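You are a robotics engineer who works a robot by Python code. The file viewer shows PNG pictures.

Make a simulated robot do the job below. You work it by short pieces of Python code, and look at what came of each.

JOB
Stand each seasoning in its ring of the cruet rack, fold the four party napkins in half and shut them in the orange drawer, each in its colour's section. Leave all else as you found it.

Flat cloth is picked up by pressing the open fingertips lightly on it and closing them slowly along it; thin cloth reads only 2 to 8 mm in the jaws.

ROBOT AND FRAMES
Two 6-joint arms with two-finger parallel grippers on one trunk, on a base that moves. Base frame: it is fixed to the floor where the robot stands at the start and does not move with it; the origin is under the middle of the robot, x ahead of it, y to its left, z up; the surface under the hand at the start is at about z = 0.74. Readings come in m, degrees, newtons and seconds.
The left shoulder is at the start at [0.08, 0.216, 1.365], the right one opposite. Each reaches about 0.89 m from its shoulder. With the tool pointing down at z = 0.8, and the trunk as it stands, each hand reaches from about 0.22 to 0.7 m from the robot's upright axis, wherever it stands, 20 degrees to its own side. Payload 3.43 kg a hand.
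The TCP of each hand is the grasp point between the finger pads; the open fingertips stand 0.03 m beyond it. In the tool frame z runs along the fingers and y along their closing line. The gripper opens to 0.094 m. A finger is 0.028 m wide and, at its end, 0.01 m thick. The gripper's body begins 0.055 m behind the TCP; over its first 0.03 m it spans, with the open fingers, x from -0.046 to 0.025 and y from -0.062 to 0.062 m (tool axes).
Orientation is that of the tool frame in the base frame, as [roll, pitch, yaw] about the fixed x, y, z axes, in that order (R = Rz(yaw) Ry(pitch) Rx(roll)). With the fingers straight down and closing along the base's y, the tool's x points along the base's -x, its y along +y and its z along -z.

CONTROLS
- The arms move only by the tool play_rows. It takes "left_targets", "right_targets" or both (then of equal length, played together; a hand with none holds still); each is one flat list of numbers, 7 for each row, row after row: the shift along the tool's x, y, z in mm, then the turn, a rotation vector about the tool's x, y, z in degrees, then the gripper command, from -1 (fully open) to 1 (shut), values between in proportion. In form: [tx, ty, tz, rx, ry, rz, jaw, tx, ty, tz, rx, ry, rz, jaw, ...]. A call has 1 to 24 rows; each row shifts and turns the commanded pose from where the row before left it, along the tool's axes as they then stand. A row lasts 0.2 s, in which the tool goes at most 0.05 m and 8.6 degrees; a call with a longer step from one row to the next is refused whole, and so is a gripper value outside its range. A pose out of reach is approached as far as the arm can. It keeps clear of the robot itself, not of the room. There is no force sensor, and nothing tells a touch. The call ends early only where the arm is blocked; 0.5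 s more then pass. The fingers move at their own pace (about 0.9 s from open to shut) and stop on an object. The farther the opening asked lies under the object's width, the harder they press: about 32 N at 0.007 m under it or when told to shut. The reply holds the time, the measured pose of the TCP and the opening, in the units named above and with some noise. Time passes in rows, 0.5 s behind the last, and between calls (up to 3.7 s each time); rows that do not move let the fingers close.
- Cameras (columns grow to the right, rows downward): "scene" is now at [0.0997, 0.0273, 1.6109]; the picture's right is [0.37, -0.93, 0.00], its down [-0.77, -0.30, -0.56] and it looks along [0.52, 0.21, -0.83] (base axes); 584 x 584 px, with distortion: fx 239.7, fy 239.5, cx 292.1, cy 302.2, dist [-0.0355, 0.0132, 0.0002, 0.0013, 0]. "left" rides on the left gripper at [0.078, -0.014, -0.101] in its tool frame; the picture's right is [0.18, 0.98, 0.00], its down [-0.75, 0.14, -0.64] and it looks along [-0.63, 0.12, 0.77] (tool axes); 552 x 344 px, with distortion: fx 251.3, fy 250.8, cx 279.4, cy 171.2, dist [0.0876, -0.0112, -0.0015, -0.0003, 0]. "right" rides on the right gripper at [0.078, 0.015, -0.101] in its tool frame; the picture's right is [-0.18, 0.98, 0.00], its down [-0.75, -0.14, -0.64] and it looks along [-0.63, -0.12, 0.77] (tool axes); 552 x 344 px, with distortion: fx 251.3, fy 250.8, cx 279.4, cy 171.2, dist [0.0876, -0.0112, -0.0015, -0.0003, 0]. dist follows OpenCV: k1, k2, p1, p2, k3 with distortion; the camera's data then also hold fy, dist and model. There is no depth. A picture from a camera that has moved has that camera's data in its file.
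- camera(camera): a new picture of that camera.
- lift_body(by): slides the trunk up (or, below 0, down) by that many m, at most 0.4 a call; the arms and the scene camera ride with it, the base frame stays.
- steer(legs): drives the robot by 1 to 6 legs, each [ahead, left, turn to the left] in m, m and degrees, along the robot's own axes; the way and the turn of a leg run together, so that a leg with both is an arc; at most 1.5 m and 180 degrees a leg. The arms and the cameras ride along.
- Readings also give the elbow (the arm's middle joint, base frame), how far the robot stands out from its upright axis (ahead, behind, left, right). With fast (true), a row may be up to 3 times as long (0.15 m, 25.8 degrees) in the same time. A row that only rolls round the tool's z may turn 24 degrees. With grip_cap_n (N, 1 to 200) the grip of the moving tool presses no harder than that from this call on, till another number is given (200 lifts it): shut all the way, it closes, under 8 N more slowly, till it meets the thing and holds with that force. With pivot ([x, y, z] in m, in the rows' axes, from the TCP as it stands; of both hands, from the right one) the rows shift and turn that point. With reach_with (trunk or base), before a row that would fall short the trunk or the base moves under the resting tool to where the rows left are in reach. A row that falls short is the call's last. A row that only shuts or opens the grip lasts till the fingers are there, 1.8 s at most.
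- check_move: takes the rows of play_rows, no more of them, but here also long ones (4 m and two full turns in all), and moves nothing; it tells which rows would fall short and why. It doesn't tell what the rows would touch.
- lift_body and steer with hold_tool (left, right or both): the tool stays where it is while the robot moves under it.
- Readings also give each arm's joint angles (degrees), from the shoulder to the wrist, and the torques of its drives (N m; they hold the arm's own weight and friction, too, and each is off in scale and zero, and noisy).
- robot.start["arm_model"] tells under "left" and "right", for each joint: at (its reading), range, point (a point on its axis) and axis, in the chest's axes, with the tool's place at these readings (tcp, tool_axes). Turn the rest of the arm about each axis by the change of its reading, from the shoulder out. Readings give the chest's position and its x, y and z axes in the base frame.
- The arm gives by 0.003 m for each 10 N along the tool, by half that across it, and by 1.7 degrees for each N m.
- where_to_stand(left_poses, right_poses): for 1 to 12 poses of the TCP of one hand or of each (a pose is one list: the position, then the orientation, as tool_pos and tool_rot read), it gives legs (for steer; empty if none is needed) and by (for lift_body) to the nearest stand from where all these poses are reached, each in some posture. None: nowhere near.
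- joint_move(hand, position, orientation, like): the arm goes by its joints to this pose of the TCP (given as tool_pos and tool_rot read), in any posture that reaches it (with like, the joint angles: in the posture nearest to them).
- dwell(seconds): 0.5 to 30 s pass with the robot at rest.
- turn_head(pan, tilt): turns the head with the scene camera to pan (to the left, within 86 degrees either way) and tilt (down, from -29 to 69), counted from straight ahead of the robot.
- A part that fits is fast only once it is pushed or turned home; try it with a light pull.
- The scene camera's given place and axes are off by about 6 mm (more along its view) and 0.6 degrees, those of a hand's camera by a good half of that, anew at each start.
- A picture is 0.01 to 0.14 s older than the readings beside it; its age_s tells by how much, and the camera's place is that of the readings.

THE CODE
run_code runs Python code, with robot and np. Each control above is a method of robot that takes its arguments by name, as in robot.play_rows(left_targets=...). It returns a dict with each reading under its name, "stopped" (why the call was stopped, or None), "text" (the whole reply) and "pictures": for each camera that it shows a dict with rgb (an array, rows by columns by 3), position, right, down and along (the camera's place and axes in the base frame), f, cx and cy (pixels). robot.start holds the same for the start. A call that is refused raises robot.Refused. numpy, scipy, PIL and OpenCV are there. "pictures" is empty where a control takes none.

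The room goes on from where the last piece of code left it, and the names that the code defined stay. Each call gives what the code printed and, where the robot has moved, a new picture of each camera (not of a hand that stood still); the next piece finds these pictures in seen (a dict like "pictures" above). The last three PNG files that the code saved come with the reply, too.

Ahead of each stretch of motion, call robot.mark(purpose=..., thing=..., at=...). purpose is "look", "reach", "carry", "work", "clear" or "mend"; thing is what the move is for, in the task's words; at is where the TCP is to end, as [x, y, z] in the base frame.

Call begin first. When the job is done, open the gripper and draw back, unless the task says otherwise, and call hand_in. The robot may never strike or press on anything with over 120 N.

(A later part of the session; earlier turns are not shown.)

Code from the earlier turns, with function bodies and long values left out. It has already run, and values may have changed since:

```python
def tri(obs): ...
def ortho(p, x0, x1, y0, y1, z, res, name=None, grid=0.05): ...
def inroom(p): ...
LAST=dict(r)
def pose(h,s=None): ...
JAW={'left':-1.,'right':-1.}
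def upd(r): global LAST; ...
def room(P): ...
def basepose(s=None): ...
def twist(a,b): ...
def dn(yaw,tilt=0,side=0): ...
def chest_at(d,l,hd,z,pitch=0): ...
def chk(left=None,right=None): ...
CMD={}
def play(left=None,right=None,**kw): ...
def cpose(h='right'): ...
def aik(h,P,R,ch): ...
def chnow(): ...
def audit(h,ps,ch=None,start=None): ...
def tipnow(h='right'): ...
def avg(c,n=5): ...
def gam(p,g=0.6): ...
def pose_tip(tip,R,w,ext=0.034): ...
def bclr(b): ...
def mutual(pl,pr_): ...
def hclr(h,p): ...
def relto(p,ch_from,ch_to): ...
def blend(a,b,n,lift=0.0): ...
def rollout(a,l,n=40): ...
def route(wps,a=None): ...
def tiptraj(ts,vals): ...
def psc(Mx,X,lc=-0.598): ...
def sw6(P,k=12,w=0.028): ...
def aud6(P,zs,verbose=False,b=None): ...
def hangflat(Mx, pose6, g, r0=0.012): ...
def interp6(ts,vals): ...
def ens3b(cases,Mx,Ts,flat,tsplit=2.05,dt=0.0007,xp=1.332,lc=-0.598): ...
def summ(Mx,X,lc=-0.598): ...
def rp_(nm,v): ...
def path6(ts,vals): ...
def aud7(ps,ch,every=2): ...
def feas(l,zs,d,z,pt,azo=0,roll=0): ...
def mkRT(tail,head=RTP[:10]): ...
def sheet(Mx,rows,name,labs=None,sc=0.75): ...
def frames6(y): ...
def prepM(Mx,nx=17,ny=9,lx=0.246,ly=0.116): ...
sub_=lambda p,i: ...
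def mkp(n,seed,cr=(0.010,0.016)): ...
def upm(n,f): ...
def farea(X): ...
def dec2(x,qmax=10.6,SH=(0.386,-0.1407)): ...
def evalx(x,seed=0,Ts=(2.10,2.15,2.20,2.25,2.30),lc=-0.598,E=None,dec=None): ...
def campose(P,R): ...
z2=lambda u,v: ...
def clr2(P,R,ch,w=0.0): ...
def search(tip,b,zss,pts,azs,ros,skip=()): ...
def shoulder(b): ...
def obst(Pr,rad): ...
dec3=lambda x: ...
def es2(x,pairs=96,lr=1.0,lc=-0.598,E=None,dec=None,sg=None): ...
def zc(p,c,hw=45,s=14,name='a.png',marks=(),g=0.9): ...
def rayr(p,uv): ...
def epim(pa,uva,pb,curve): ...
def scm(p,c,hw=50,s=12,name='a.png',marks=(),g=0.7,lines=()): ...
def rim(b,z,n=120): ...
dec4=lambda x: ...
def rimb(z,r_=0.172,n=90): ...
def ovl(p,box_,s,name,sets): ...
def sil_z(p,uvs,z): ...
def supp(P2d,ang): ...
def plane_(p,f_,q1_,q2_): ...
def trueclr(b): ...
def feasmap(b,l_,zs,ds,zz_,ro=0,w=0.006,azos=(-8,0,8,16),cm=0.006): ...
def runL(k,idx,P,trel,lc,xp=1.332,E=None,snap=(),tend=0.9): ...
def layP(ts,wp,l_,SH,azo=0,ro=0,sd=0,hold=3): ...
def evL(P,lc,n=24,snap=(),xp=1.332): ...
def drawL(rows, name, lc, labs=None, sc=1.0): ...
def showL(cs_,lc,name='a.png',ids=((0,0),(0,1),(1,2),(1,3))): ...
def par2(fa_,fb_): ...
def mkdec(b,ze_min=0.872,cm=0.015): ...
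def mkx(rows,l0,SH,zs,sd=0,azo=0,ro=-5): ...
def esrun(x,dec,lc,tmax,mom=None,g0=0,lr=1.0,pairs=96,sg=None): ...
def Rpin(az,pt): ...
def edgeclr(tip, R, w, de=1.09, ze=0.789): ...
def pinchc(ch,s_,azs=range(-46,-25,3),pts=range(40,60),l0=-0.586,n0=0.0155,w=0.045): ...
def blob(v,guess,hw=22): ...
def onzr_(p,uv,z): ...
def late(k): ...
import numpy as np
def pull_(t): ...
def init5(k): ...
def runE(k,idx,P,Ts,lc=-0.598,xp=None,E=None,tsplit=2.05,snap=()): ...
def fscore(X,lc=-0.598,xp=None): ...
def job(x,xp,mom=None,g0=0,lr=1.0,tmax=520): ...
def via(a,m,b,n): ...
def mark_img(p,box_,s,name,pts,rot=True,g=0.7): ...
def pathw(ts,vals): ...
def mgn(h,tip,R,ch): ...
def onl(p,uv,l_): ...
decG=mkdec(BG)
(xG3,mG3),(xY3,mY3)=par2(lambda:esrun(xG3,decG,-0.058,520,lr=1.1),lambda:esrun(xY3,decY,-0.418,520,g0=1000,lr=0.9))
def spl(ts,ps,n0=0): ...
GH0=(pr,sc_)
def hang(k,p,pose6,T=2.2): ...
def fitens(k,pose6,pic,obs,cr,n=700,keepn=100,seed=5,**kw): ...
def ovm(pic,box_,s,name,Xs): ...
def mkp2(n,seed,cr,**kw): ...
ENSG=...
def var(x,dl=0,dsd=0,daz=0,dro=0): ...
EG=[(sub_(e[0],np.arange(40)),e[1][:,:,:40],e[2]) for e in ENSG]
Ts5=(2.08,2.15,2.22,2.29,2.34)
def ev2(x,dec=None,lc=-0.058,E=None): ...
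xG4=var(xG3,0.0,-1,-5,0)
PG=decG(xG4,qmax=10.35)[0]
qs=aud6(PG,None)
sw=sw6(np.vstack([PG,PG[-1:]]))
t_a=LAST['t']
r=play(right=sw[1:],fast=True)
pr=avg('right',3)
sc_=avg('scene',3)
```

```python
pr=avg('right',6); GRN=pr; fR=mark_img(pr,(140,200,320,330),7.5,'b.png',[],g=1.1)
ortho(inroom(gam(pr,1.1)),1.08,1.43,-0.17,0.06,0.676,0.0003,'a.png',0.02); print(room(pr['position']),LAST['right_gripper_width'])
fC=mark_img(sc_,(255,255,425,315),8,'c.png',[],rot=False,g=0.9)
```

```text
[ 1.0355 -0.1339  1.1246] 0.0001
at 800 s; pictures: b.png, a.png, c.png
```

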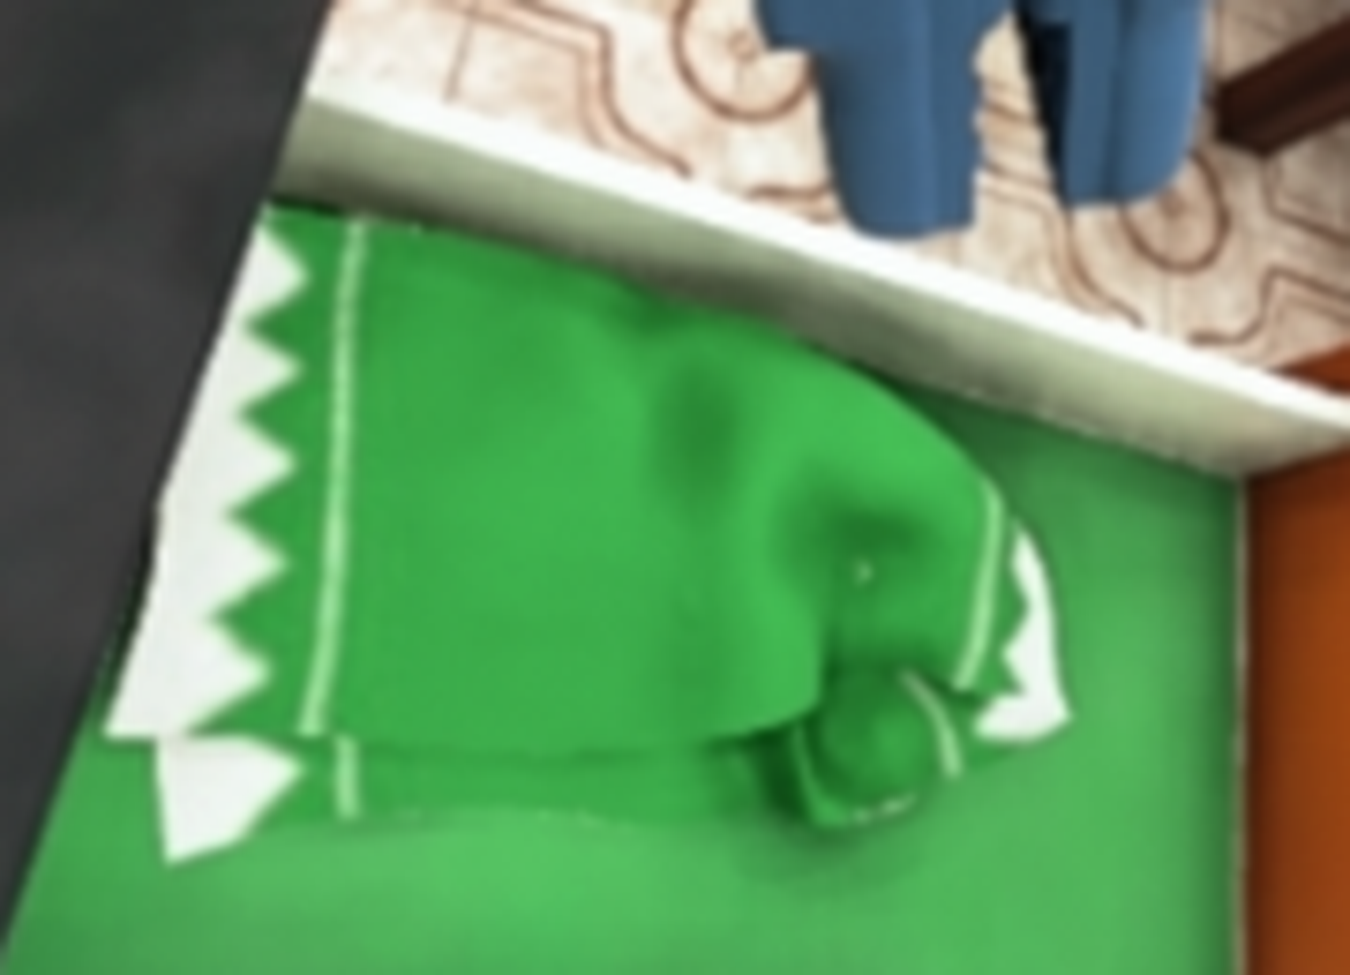

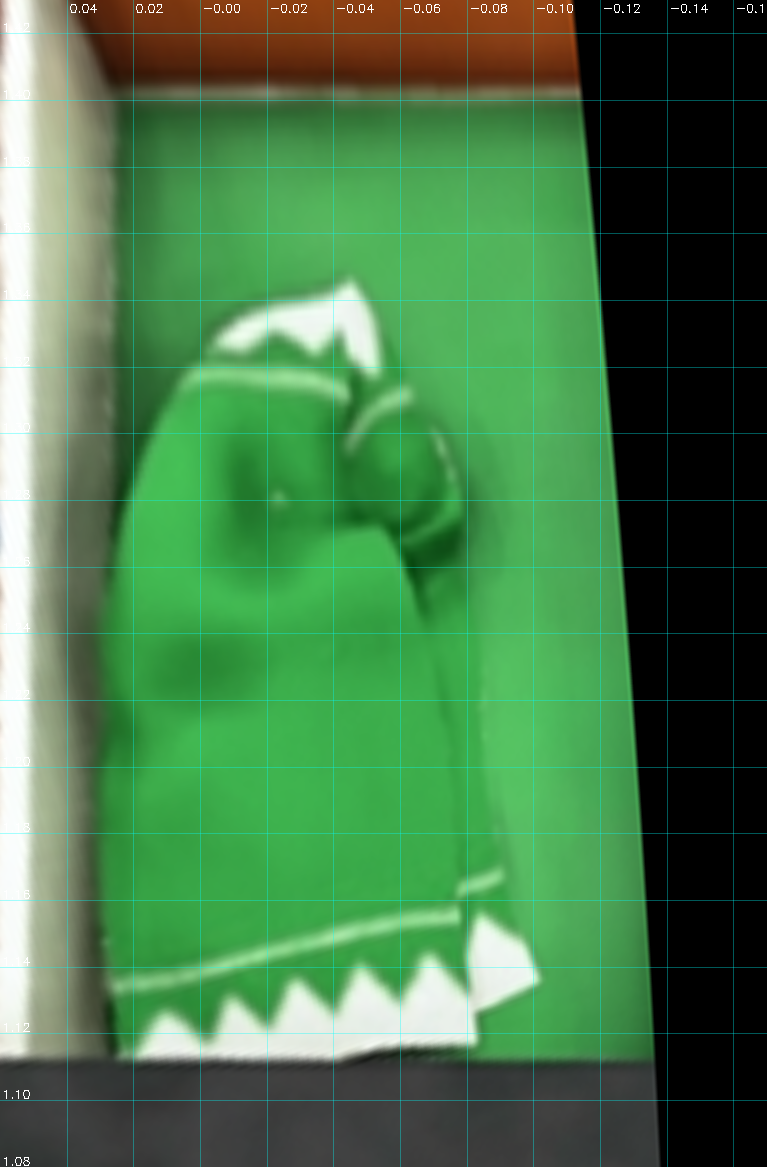

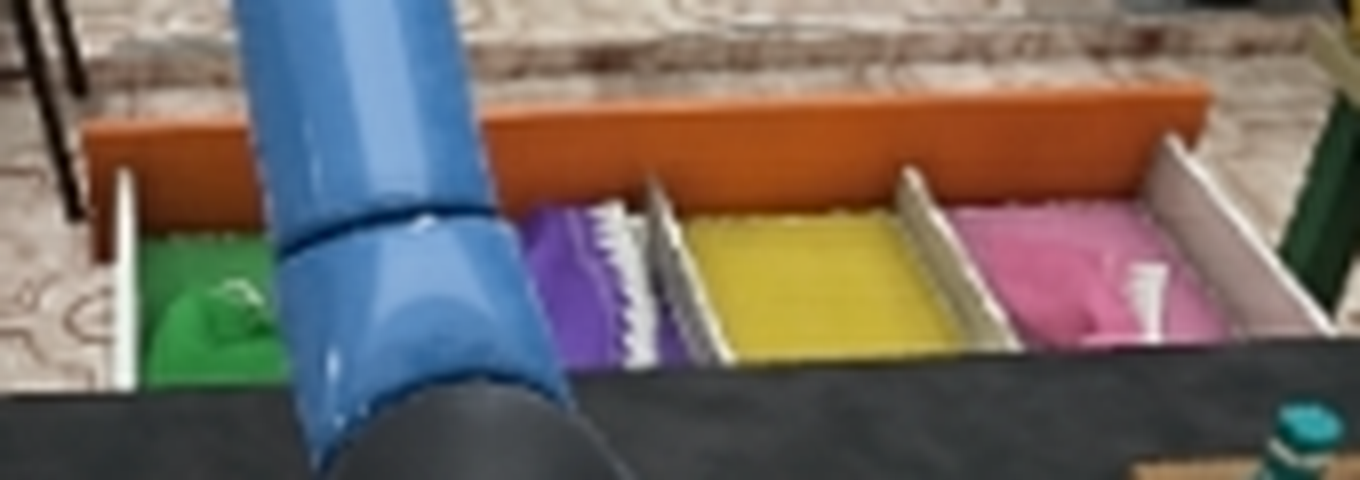

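```python
def simT(k,P,E,Ts,lc,n=30,snap=()):
    X,hit,c=runE(k,np.arange(n),np.tile(P,(n,1,1)),np.tile(Ts,(n,1)),lc=lc,E=E,snap=snap); return X.reshape(153,n,len(Ts),3),c['snaps']
Ts_=(1.98,2.03,2.08,2.13,2.18,2.23,2.28,2.33)
o2=par2(lambda:simT(0,PG,ENSG,Ts_,-0.058)[0],lambda:simT(1,PG,ENSG,Ts_,-0.058)[0]); Xa=np.concatenate(o2,1); G=Xa.reshape(17,9,-1,len(Ts_),3)
print('near',np.round(G[0,:,:,:,0].mean((0,1)),3),np.round(G[0,:,:,:,0].mean(0).std(0),3)); print('far ',np.round(G[-1,:,:,:,0].mean((0,1)),3)); print('l near',np.round(G[0,:,:,:,1].mean((0,1)),3),'far',np.round(G[-1,:,:,:,1].mean((0,1)),3))
drawL([[Xa[:,i,j]-np.array([0.07,0,0]) for j in (0,1,2,3,4,6)] for i in (0,5,30,35)],'a.png',-0.058)
```

```text
| 
near [1.162 1.122 1.129 1.146 1.146 1.144 1.135 1.095] [0.043 0.036 0.018 0.017 0.017 0.02  0.024 0.031]
far  [1.197 1.315 1.371 1.386 1.386 1.385 1.373 1.316]
l near [-0.066 -0.067 -0.07  -0.068 -0.064 -0.063 -0.068 -0.076] far [-0.071 -0.058 -0.051 -0.043 -0.045 -0.044 -0.037 -0.027]
at 800 s; pictures: a.png
```

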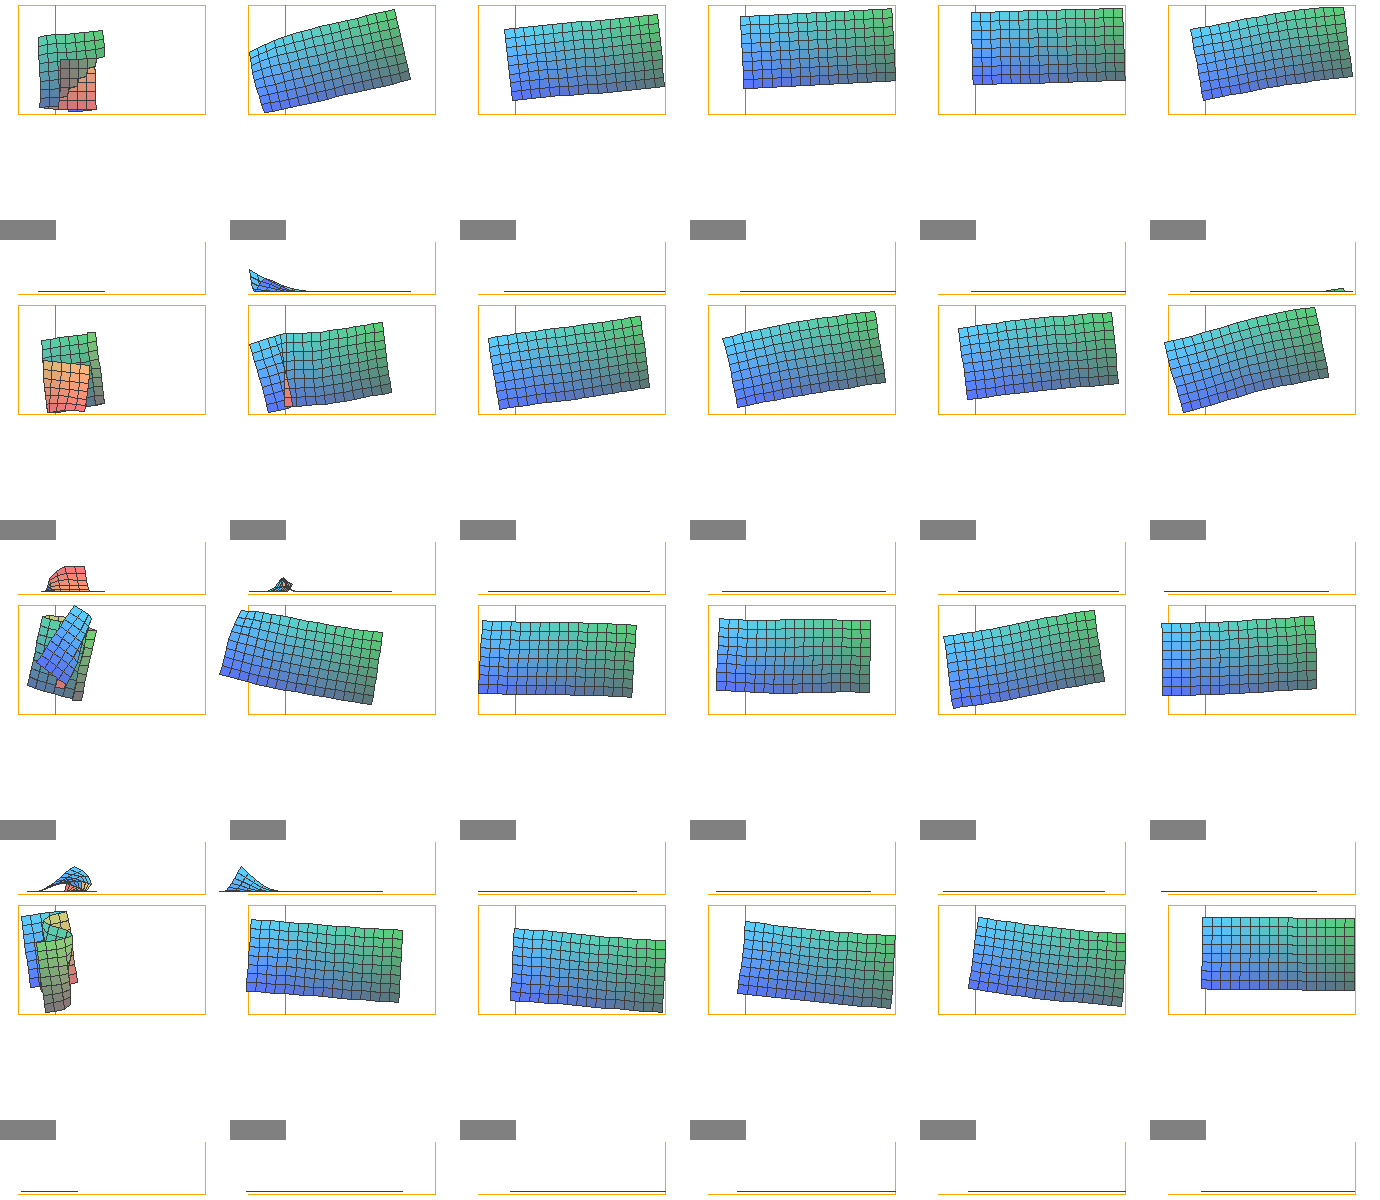

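```python
def mg_(h,tip,R,ch):
    p=pose_tip(tip,R,0.04,0.03); return aik(h,p[0],p[1],ch)[1].min()
out=[]
for hd_ in range(-44,-10,4):
  for d_ in np.arange(0.08,0.22,0.01):
    for l_ in np.arange(-0.08,0.06,0.01):
        if bclr((d_,l_,hd_))<0.040: continue
        for zs in (1.12,1.16,1.2,1.24):
            ch=chest_at(d_,l_,hd_,zs); m1=mg_('left',(0.682,-0.388,0.789),dn(90,-6,-2),ch)
            if m1<0: continue
            m=[m1,mg_('left',(0.682,-0.385,0.84),dn(90,-18,-5),ch),mg_('left',(0.735,-0.375,0.884),dn(74,-30,-8),ch),mg_('right',(0.74,-0.366,0.843),dn(70,58,0),ch),mg_('right',(0.68,-0.50,0.872),dn(60,52,0),ch)]
            out.append((round(min(m),1),round(d_,2),round(l_,2),hd_,zs,np.round(m,1).tolist(),round(bclr((d_,l_,hd_)),3)))
for o in sorted(out,reverse=True)[:10]: print(o)
for tp_,R in (((0.74,-0.366,0.843),dn(70,58,0)),((0.68,-0.50,0.872),dn(60,52,0)),((0.72,-0.42,0.86),dn(67,56,0))): print(hclr('right',pose_tip(tp_,R,0.07,0.03)))
ortho(inroom(gam(GH0[1],0.8)),0.62,0.83,-0.47,-0.12,0.793,0.0003,'a.png',0.02); ortho(inroom(gam(avg('scene',1),0.8)),0.62,0.83,-0.47,-0.12,0.793,0.0006,'b.png',0.05)
```

```text
(np.float64(7.1), np.float64(0.13), np.float64(-0.08), -20, 1.2, [9.7, 13.8, 16.6, 7.1, 7.6], np.float64(0.043))
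(np.float64(6.3), np.float64(0.13), np.float64(-0.08), -24, 1.16, [7.6, 6.4, 9.8, 6.8, 6.3], np.float64(0.05))
(np.float64(5.8), np.float64(0.14), np.float64(-0.06), -20, 1.2, [5.8, 15.3, 18.1, 7.3, 6.4], np.float64(0.04))
(np.float64(5.6), np.float64(0.12), np.float64(-0.08), -20, 1.16, [11.3, 9.5, 13.1, 9.2, 5.6], np.float64(0.052))
(np.float64(5.5), np.float64(0.12), np.float64(-0.07), -20, 1.16, [8.1, 10.7, 14.3, 7.5, 5.5], np.float64(0.056))
(np.float64(5.3), np.float64(0.13), np.float64(-0.07), -20, 1.2, [6.4, 15.0, 17.8, 5.3, 7.6], np.float64(0.046))
(np.float64(5.2), np.float64(0.11), np.float64(-0.08), -20, 1.16, [8.5, 10.5, 14.1, 5.2, 6.8], np.float64(0.062))
(np.float64(5.1), np.float64(0.14), np.float64(-0.05), -24, 1.16, [10.7, 8.9, 12.4, 5.1, 5.1], np.float64(0.053))
(np.float64(5.1), np.float64(0.14), np.float64(-0.06), -24, 1.16, [9.2, 7.8, 11.2, 7.1, 5.1], np.float64(0.049))
(np.float64(5.1), np.float64(0.14), np.float64(-0.07), -24, 1.16, [7.9, 6.7, 10.1, 8.9, 5.1], np.float64(0.045))
(0.03, 'table')
(0.071, 'rack')
(0.04, 'rack')
at 800 s; pictures: a.png, b.png
```

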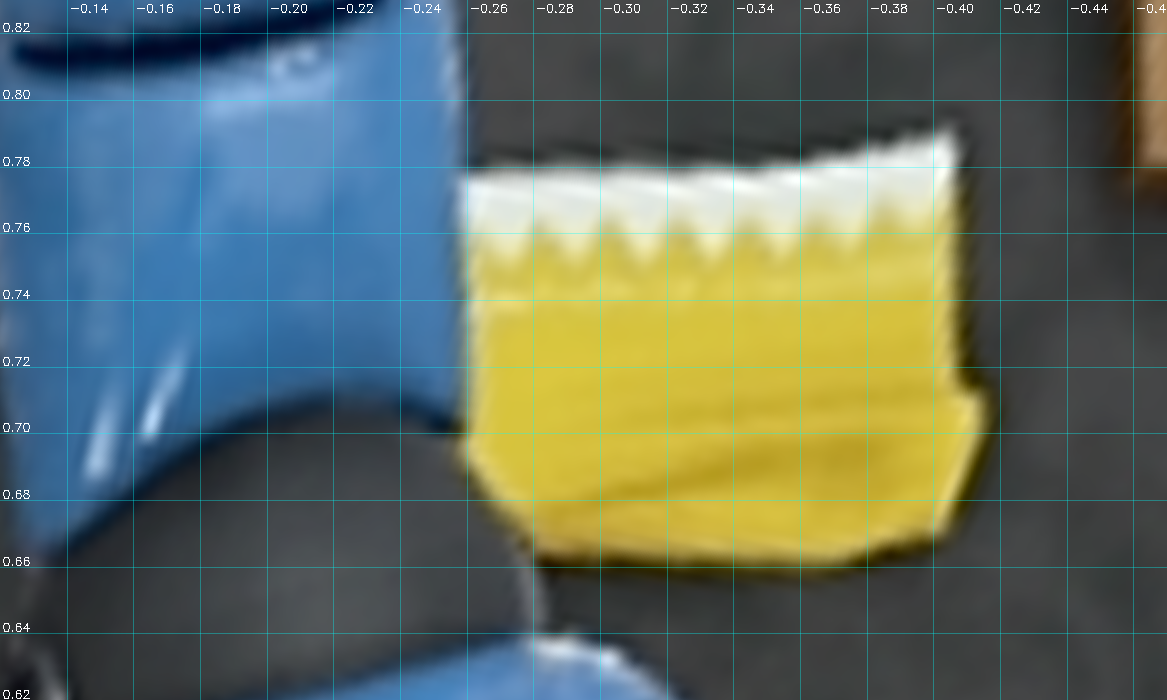

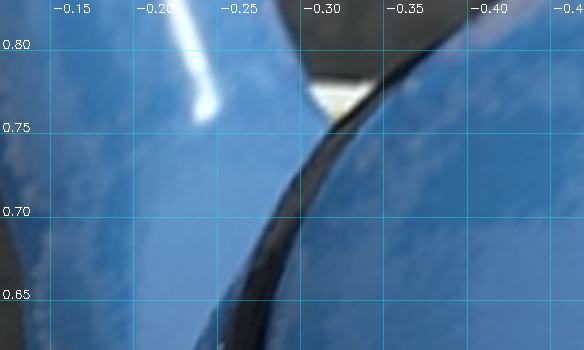

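```python
YS=(0.125,-0.075,-20.5); ZY=1.19; chY=chest_at(*YS,ZY); chB_=chest_at(*basepose(),ZY)
Lpre=pose_tip((0.682,-0.385,0.85),dn(90,-17,-5),0.056,0.03); Rpre=pose_tip((0.695,-0.515,0.872),dn(61,52,0),0.076,0.03); Lpin=pose_tip((0.682,-0.388,0.789),dn(90,-6,-2),0.05,0.03)
print(mutual(Lpre,Rpre),mutual(Lpin,Rpre),hclr('right',Rpre),mgn('right',(0.695,-0.515,0.872),dn(61,52,0),chY),mgn('left',(0.682,-0.385,0.85),dn(90,-17,-5),chY))
WPY=[(0.115,0.025,16),(0.10,-0.015,-8),YS]; a_=basepose()
for b_ in WPY: route([b_],a_); a_=b_
a_=basepose(); mn=[]
for b_ in WPY:
    for t_ in rollout(a_,twist(a_,np.array(b_,float)))[::3]:
        ch=chest_at(*t_,ZY); mn.append(min(hclr('right',relto(Rpre,chY,ch)),hclr('left',relto(Lpre,chY,ch))))
    a_=np.array(b_,float)
print(min(mn))
La=relto(Lpre,chY,chB_); Ra=relto(Rpre,chY,chB_); dz_=np.array([0,0,ZY-chnow()[0][2]])
pR0=(pose('right')[0]+dz_,pose('right')[1],1.0); pL0=(pose('left')[0]+dz_,pose('left')[1],JAW['left'])
psR=blend(pR0,Ra,16); psL=blend(pL0,La,16); qr=audit('right',psR,chB_,pR0); ql=audit('left',psL,chB_,pL0); print(min(mutual(a,b) for a,b in zip(psL,psR)),min(hclr('right',p) for p in psR),min(hclr('left',p) for p in psL)); aud7(psR,chB_)
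```

```text
0.08031690280514607 0.03366944231033148 (0.059, 'purple')   9.1 q4  11.4 q6
{'legN': 0.076, 'legN2': 0.108, 'red': 0.035, 'legN3': 0.052, 'red2': 0.046, 'red3': 0.081} nut centre 0.847
{'legN': 0.122, 'legN2': 0.162, 'red': 0.058, 'legN3': 0.123, 'red2': 0.088, 'red3': 0.091} nut centre 0.880
{'legN': 0.089, 'legN2': 0.127, 'red': 0.05, 'legN3': 0.077, 'red2': 0.088, 'red3': 0.067} nut centre 0.915
(0.036, 'purple')
right 16 rows; step 0.030 m 5.9 deg; margin (2.5, 'q6', 8) end q [  17.   47.    0.   57.   54. -106.  -83.]
left 16 rows; step 0.028 m 3.4 deg; margin (4.3, 'q6', 5) end q [ -27.   43.    0.   77.    8. -104.  139.]
0.08031690280514613 (0.075, 'table') (0.126, 'table')
margin 2.5 arm 0.127 table hand 0.075 table maxdq 5.4
at 800 s; pictures: none, as the robot has not moved
```

```python
robot.mark(purpose='reach',thing='yellow napkin',at=[float(v) for v in Lpre[0]])
r=robot.lift_body(by=float(dz_[2])); CMD.clear(); upd(r); print(r['stopped'],r['chest position'])
psR=blend((*pose('right'),1.0),Ra,16); psL=blend((*pose('left'),JAW['left']),La,16)
r=play(left=psL,right=psR,grip_cap_n=200); print(r['bad'],tipnow('right'),tipnow('left'),r['chest position'])
if not r['bad']:
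    r=robot.steer(legs=route(WPY)); CMD.clear(); upd(r); print(r['stopped'],basepose(),tipnow('right'),tipnow('left'),r['t'])
    r=robot.turn_head(pan=-5,tilt=52); upd(r)
    pl=avg('left',4); pr=avg('right',4); fL=mark_img(pl,(200,180,450,344),5.5,'a.png',[],g=0.8); fR=mark_img(pr,(100,210,330,344),6,'b.png',[],g=0.8)
```

```text
None [0.1659, 0.0846, 1.1897]
False [0.8661 0.2217 0.8718] [0.7474 0.2826 0.8512] [0.1657, 0.0844, 1.1898]
{'legN': 0.076, 'legN2': 0.108, 'red': 0.035, 'legN3': 0.052, 'red2': 0.046, 'red3': 0.067} nut centre 0.847
None [  0.1255  -0.0751 -20.7   ] [ 0.6929 -0.5181  0.8726] [ 0.6776 -0.3854  0.8528] 810.0
at 811 s; pictures: scene, right, left, a.png, b.png
```

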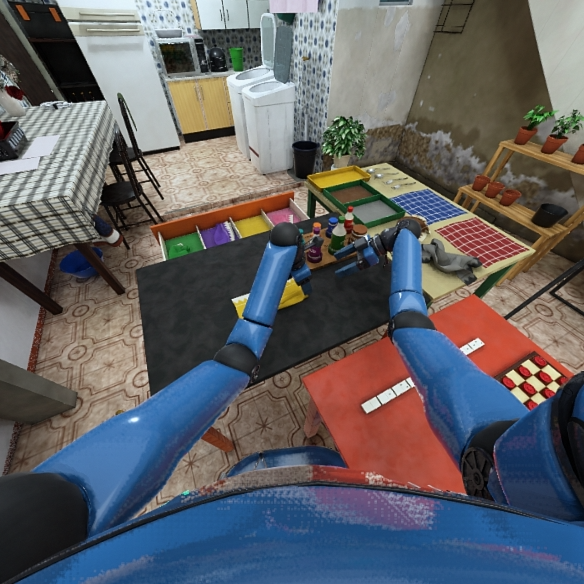

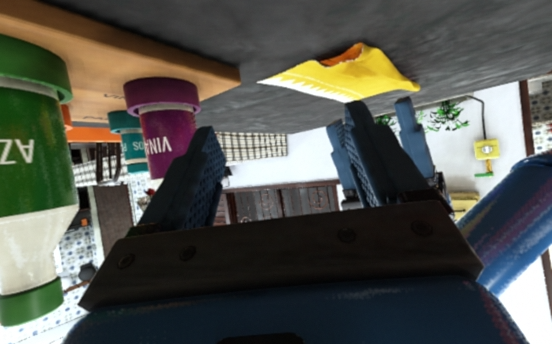

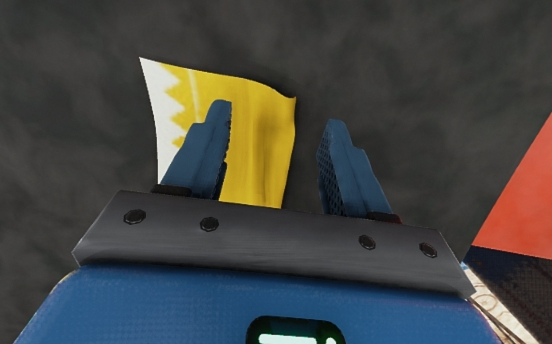

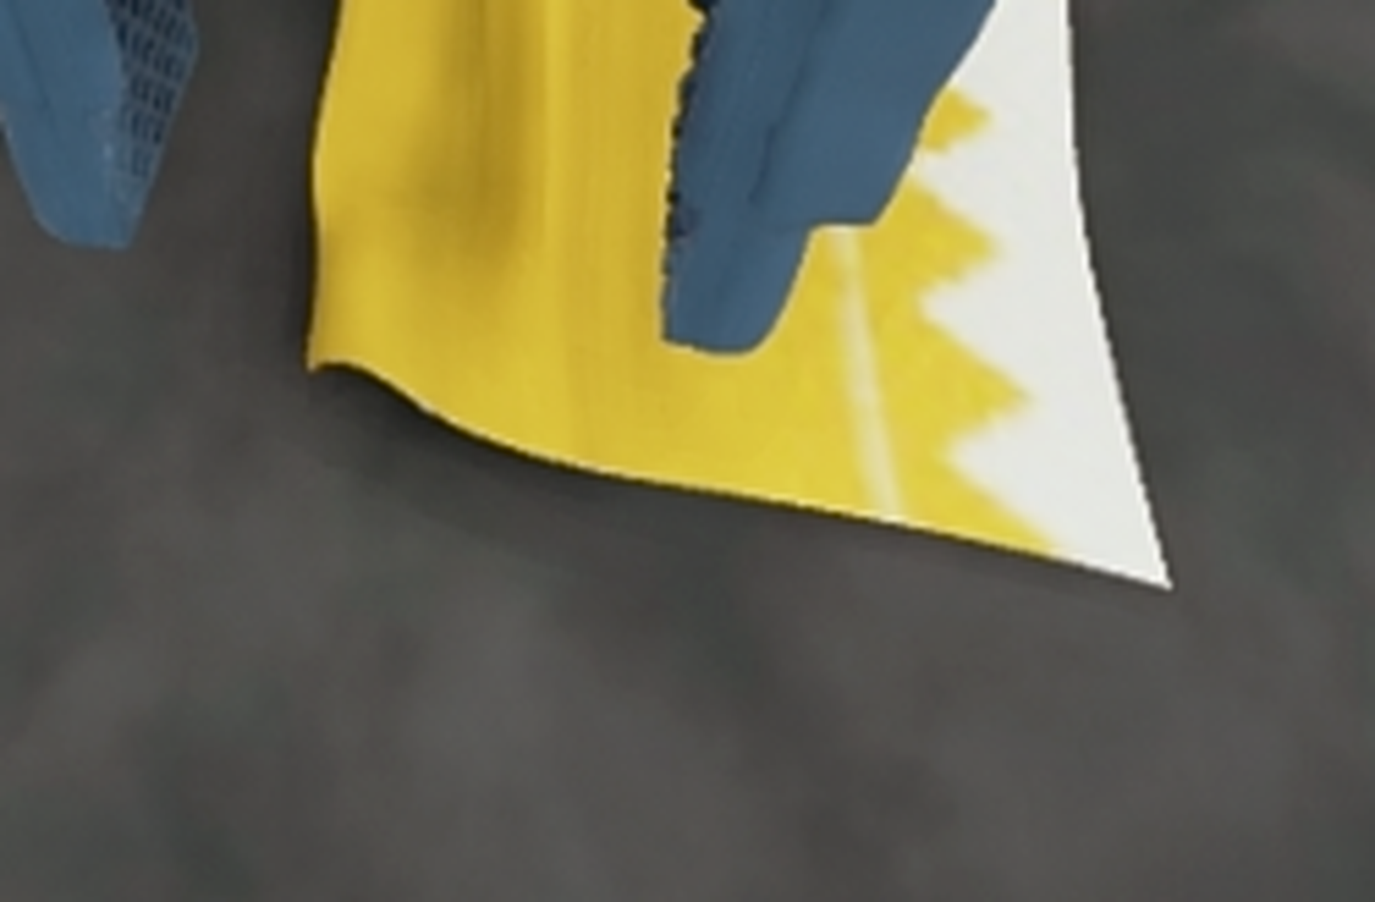

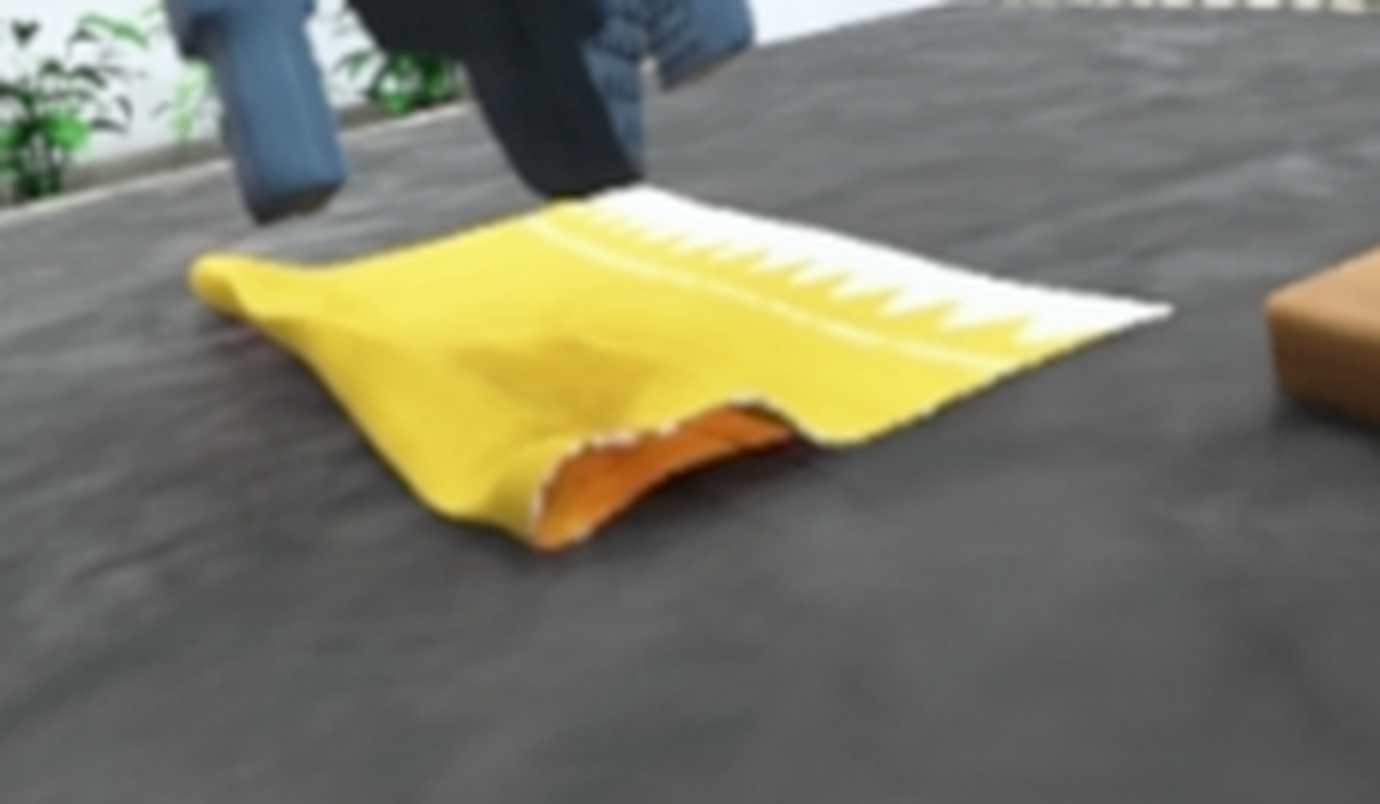

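```python
X,e=tri([(pl,*fL(1172,588)),(pr,*fR(1172,308))]); print('top corner',np.round(room(X),4),e)
X,e=tri([(pl,*fL(890,520)),(pr,*fR(1010,366))]); print('line',np.round(room(X),4),e)
cL=[fL(*q) for q in [(310,372),(325,361),(350,365),(430,412),(500,445),(600,472),(750,497),(890,520),(1172,588)]]
P_=[]
for q in [(533,530),(545,485),(585,445),(660,430),(720,408),(750,400),(790,418),(830,443),(930,410),(1010,368),(1172,308)]:
    o=epim(pr,fR(*q),pl,cL); P_.append(o[1:]); print(q,np.round(o,4))
P_=np.array(P_); print(np.round(np.cumsum(np.linalg.norm(np.diff(P_[::-1],axis=0),axis=1)),3))
for q in [(550,550),(590,528),(640,490),(700,462),(790,440)]: print('bottom',q,np.round(onzr_(pr,fR(*q),0.7905),4),np.round(onl(pr,fR(*q),-0.40),4))
for q in [(445,515),(330,390),(250,320)]: print('fold edge',np.round(onzr_(pr,fR(*q),0.7915),4))
ortho(inroom(gam(pl,0.8)),0.64,0.81,-0.43,-0.28,0.794,0.00017,'a.png',0.02)
```

```text
top corner [ 0.7912 -0.41    0.7911] [array([0.6, 0.4]), array([-0.3,  0.2])]
line [ 0.7532 -0.409   0.7922] [array([0.5, 0.3]), array([-0.3,  0.2])]
(533, 530) [ 0.0012  0.6698 -0.4047  0.7958]
(545, 485) [ 0.      0.6717 -0.4043  0.8012]
(585, 445) [ 0.      0.678  -0.4046  0.8047]
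(660, 430) [ 0.0002  0.6886 -0.4081  0.8039]
(720, 408) [ 0.0001  0.6975 -0.4104  0.8045]
(750, 400) [ 0.0001  0.7024 -0.4107  0.8041]
(790, 418) [ 0.0003  0.7086 -0.4108  0.799 ]
(830, 443) [ 0.      0.7153 -0.4105  0.7926]
(930, 410) [ 0.0003  0.7351 -0.4097  0.7908]
(1010, 368) [ 0.0002  0.7527 -0.4092  0.7919]
(1172, 308) [ 0.0004  0.7904 -0.4102  0.7911]
[0.038 0.055 0.075 0.084 0.093 0.097 0.107 0.118 0.125 0.131]
bottom (550, 550) [ 0.6723 -0.4009  0.7905] [ 0.6726 -0.4     0.7902]
bottom (590, 528) [ 0.679  -0.3992  0.7905] [ 0.6788 -0.4     0.7909]
bottom (640, 490) [ 0.6894 -0.393   0.7905] [ 0.6871 -0.4     0.7933]
bottom (700, 462) [ 0.7003 -0.3919  0.7905] [ 0.6972 -0.4     0.7938]
bottom (790, 440) [ 0.714  -0.3979  0.7905] [ 0.7131 -0.4     0.7914]
fold edge [ 0.6643 -0.3739  0.7915]
fold edge [ 0.6652 -0.2819  0.7915]
fold edge [ 0.6635 -0.1962  0.7915]
at 811 s; pictures: a.png
```

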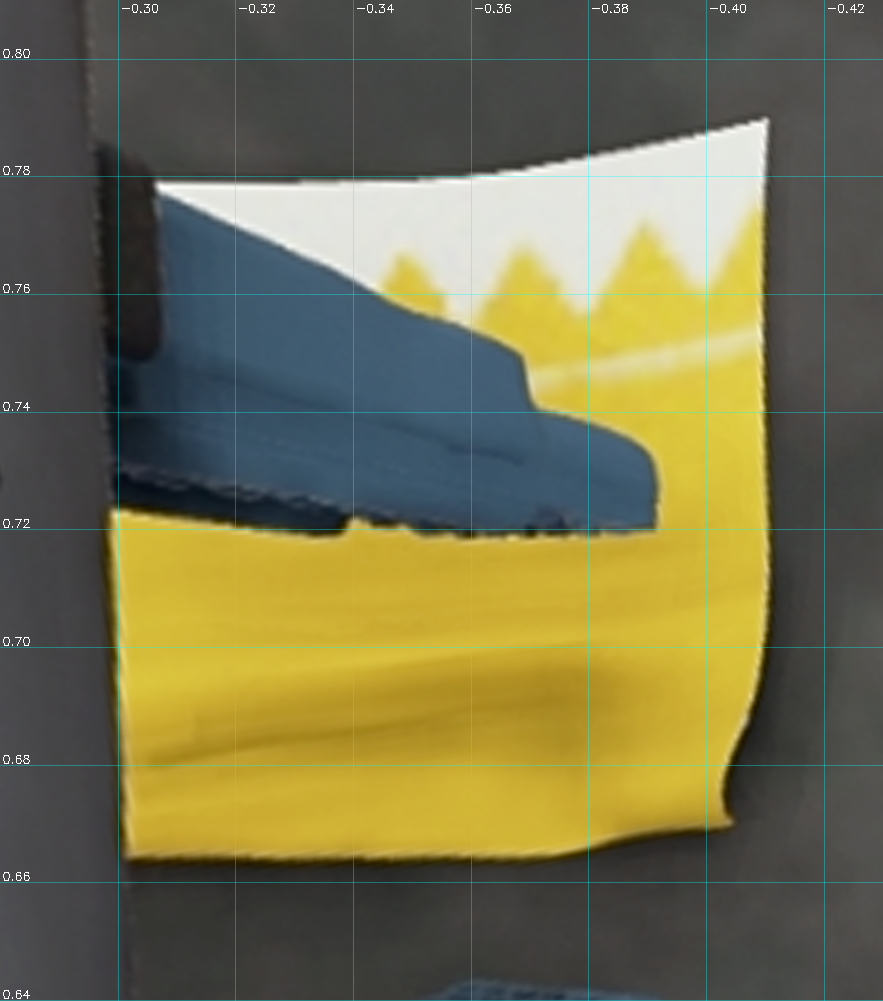

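```python
tl_=tipnow('left')
psL=tiptraj([0,3,6],[(*tl_,90,-17,-5,0.056),(0.676,-0.386,0.815,90,-9,-3,0.048),(0.6745,-0.387,0.7900,90,-4,-2,0.046)])
audit('left',psL); Rw=(*cpose('right'),Rpre[2]); print(min(mutual(a,Rw) for a in psL),hclr('left',psL[-1]))
robot.mark(purpose='reach',thing='yellow napkin',at=[float(v) for v in psL[-1][0]])
r=play(left=psL); print(r['bad'],tipnow('left'),r['left_gripper_width'],r['left_joint torques'],r['chest position'])
pr=avg('right',3); pl=avg('left',3); fR=mark_img(pr,(100,210,330,344),6,'b.png',[],g=0.8); fL=mark_img(pl,(180,130,500,344),4.3,'a.png',[],g=0.8)
```

```text
left 6 rows; step 0.014 m 3.2 deg; margin (9.2, 'q4', 5) end q [ -29.   48.    0.   58.    1. -101.  140.]
0.030253096346803825 (0.0, 'table')
False [ 0.6758 -0.3867  0.7916] 0.0455 [-1.38, 18.62, -0.44, 5.49, 0.37, -0.01, 0.02] [0.145, -0.0001, 1.19]
at 813 s; pictures: scene, left, b.png, a.png
```

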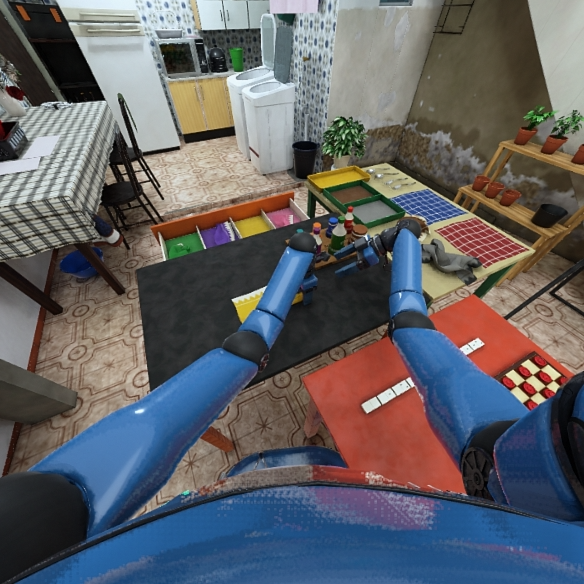

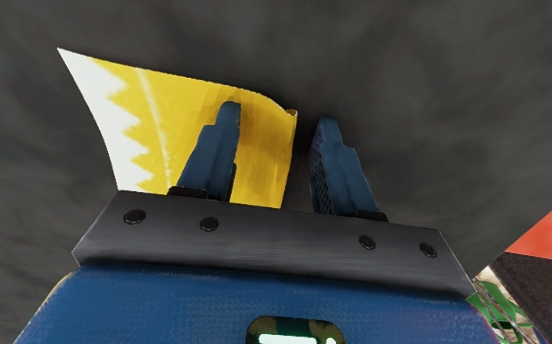

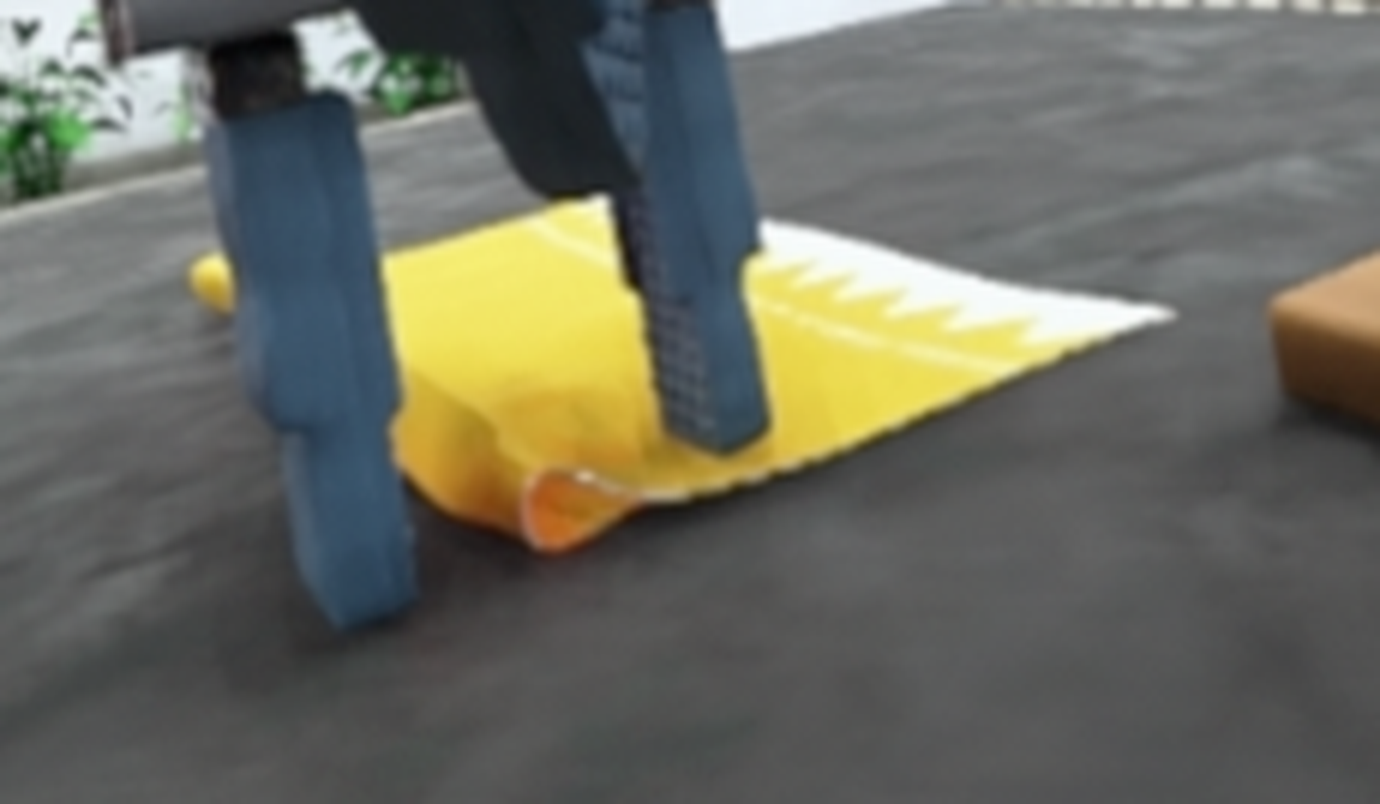

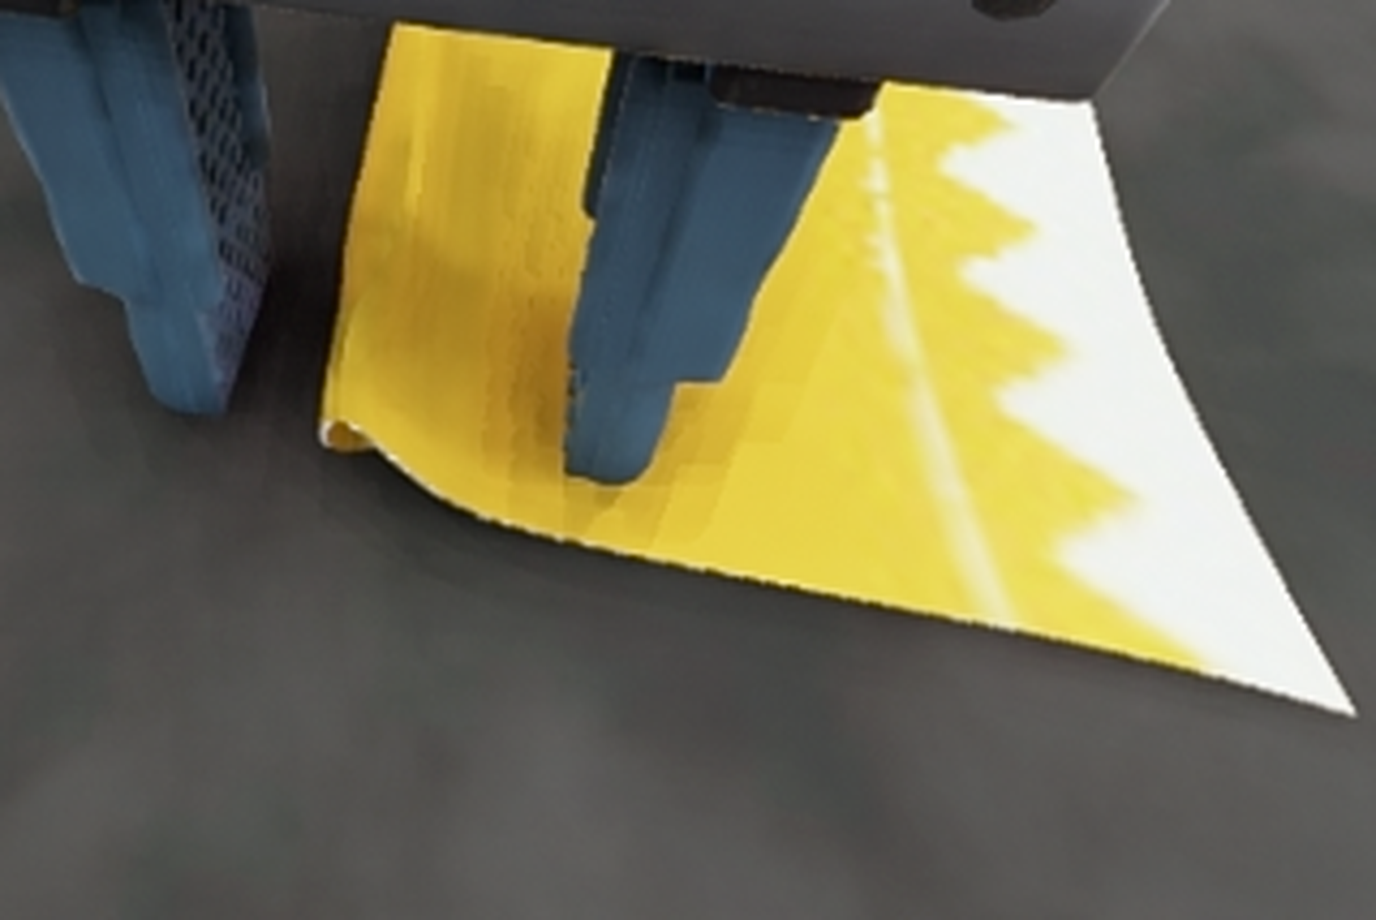

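```python
ws=np.array([0.0425,0.039,0.0355,0.032]); far_=0.6975-0.008*np.arange(1,5)/4; ll=-0.387+0.009*np.arange(1,5)/4
psL=[pose_tip((f_-w_/2,l_,0.7897),dn(90,-4,-2),w_,0.03) for f_,w_,l_ in zip(far_,ws,ll)]
r=play(left=psL); print(r['bad'],tipnow('left'),r['left_gripper_width'],r['left_joint torques'])
pr=avg('right',3); pl=avg('left',3); fR=mark_img(pr,(100,210,330,344),6,'b.png',[],g=0.8); fL=mark_img(pl,(200,130,520,344),4.3,'a.png',[],g=0.8)
```

```text
False [ 0.6754 -0.3807  0.793 ] 0.0317 [1.62, 18.34, -0.51, 4.85, -0.64, -0.44, -0.14]
at 814 s; pictures: scene, left, b.png, a.png
```

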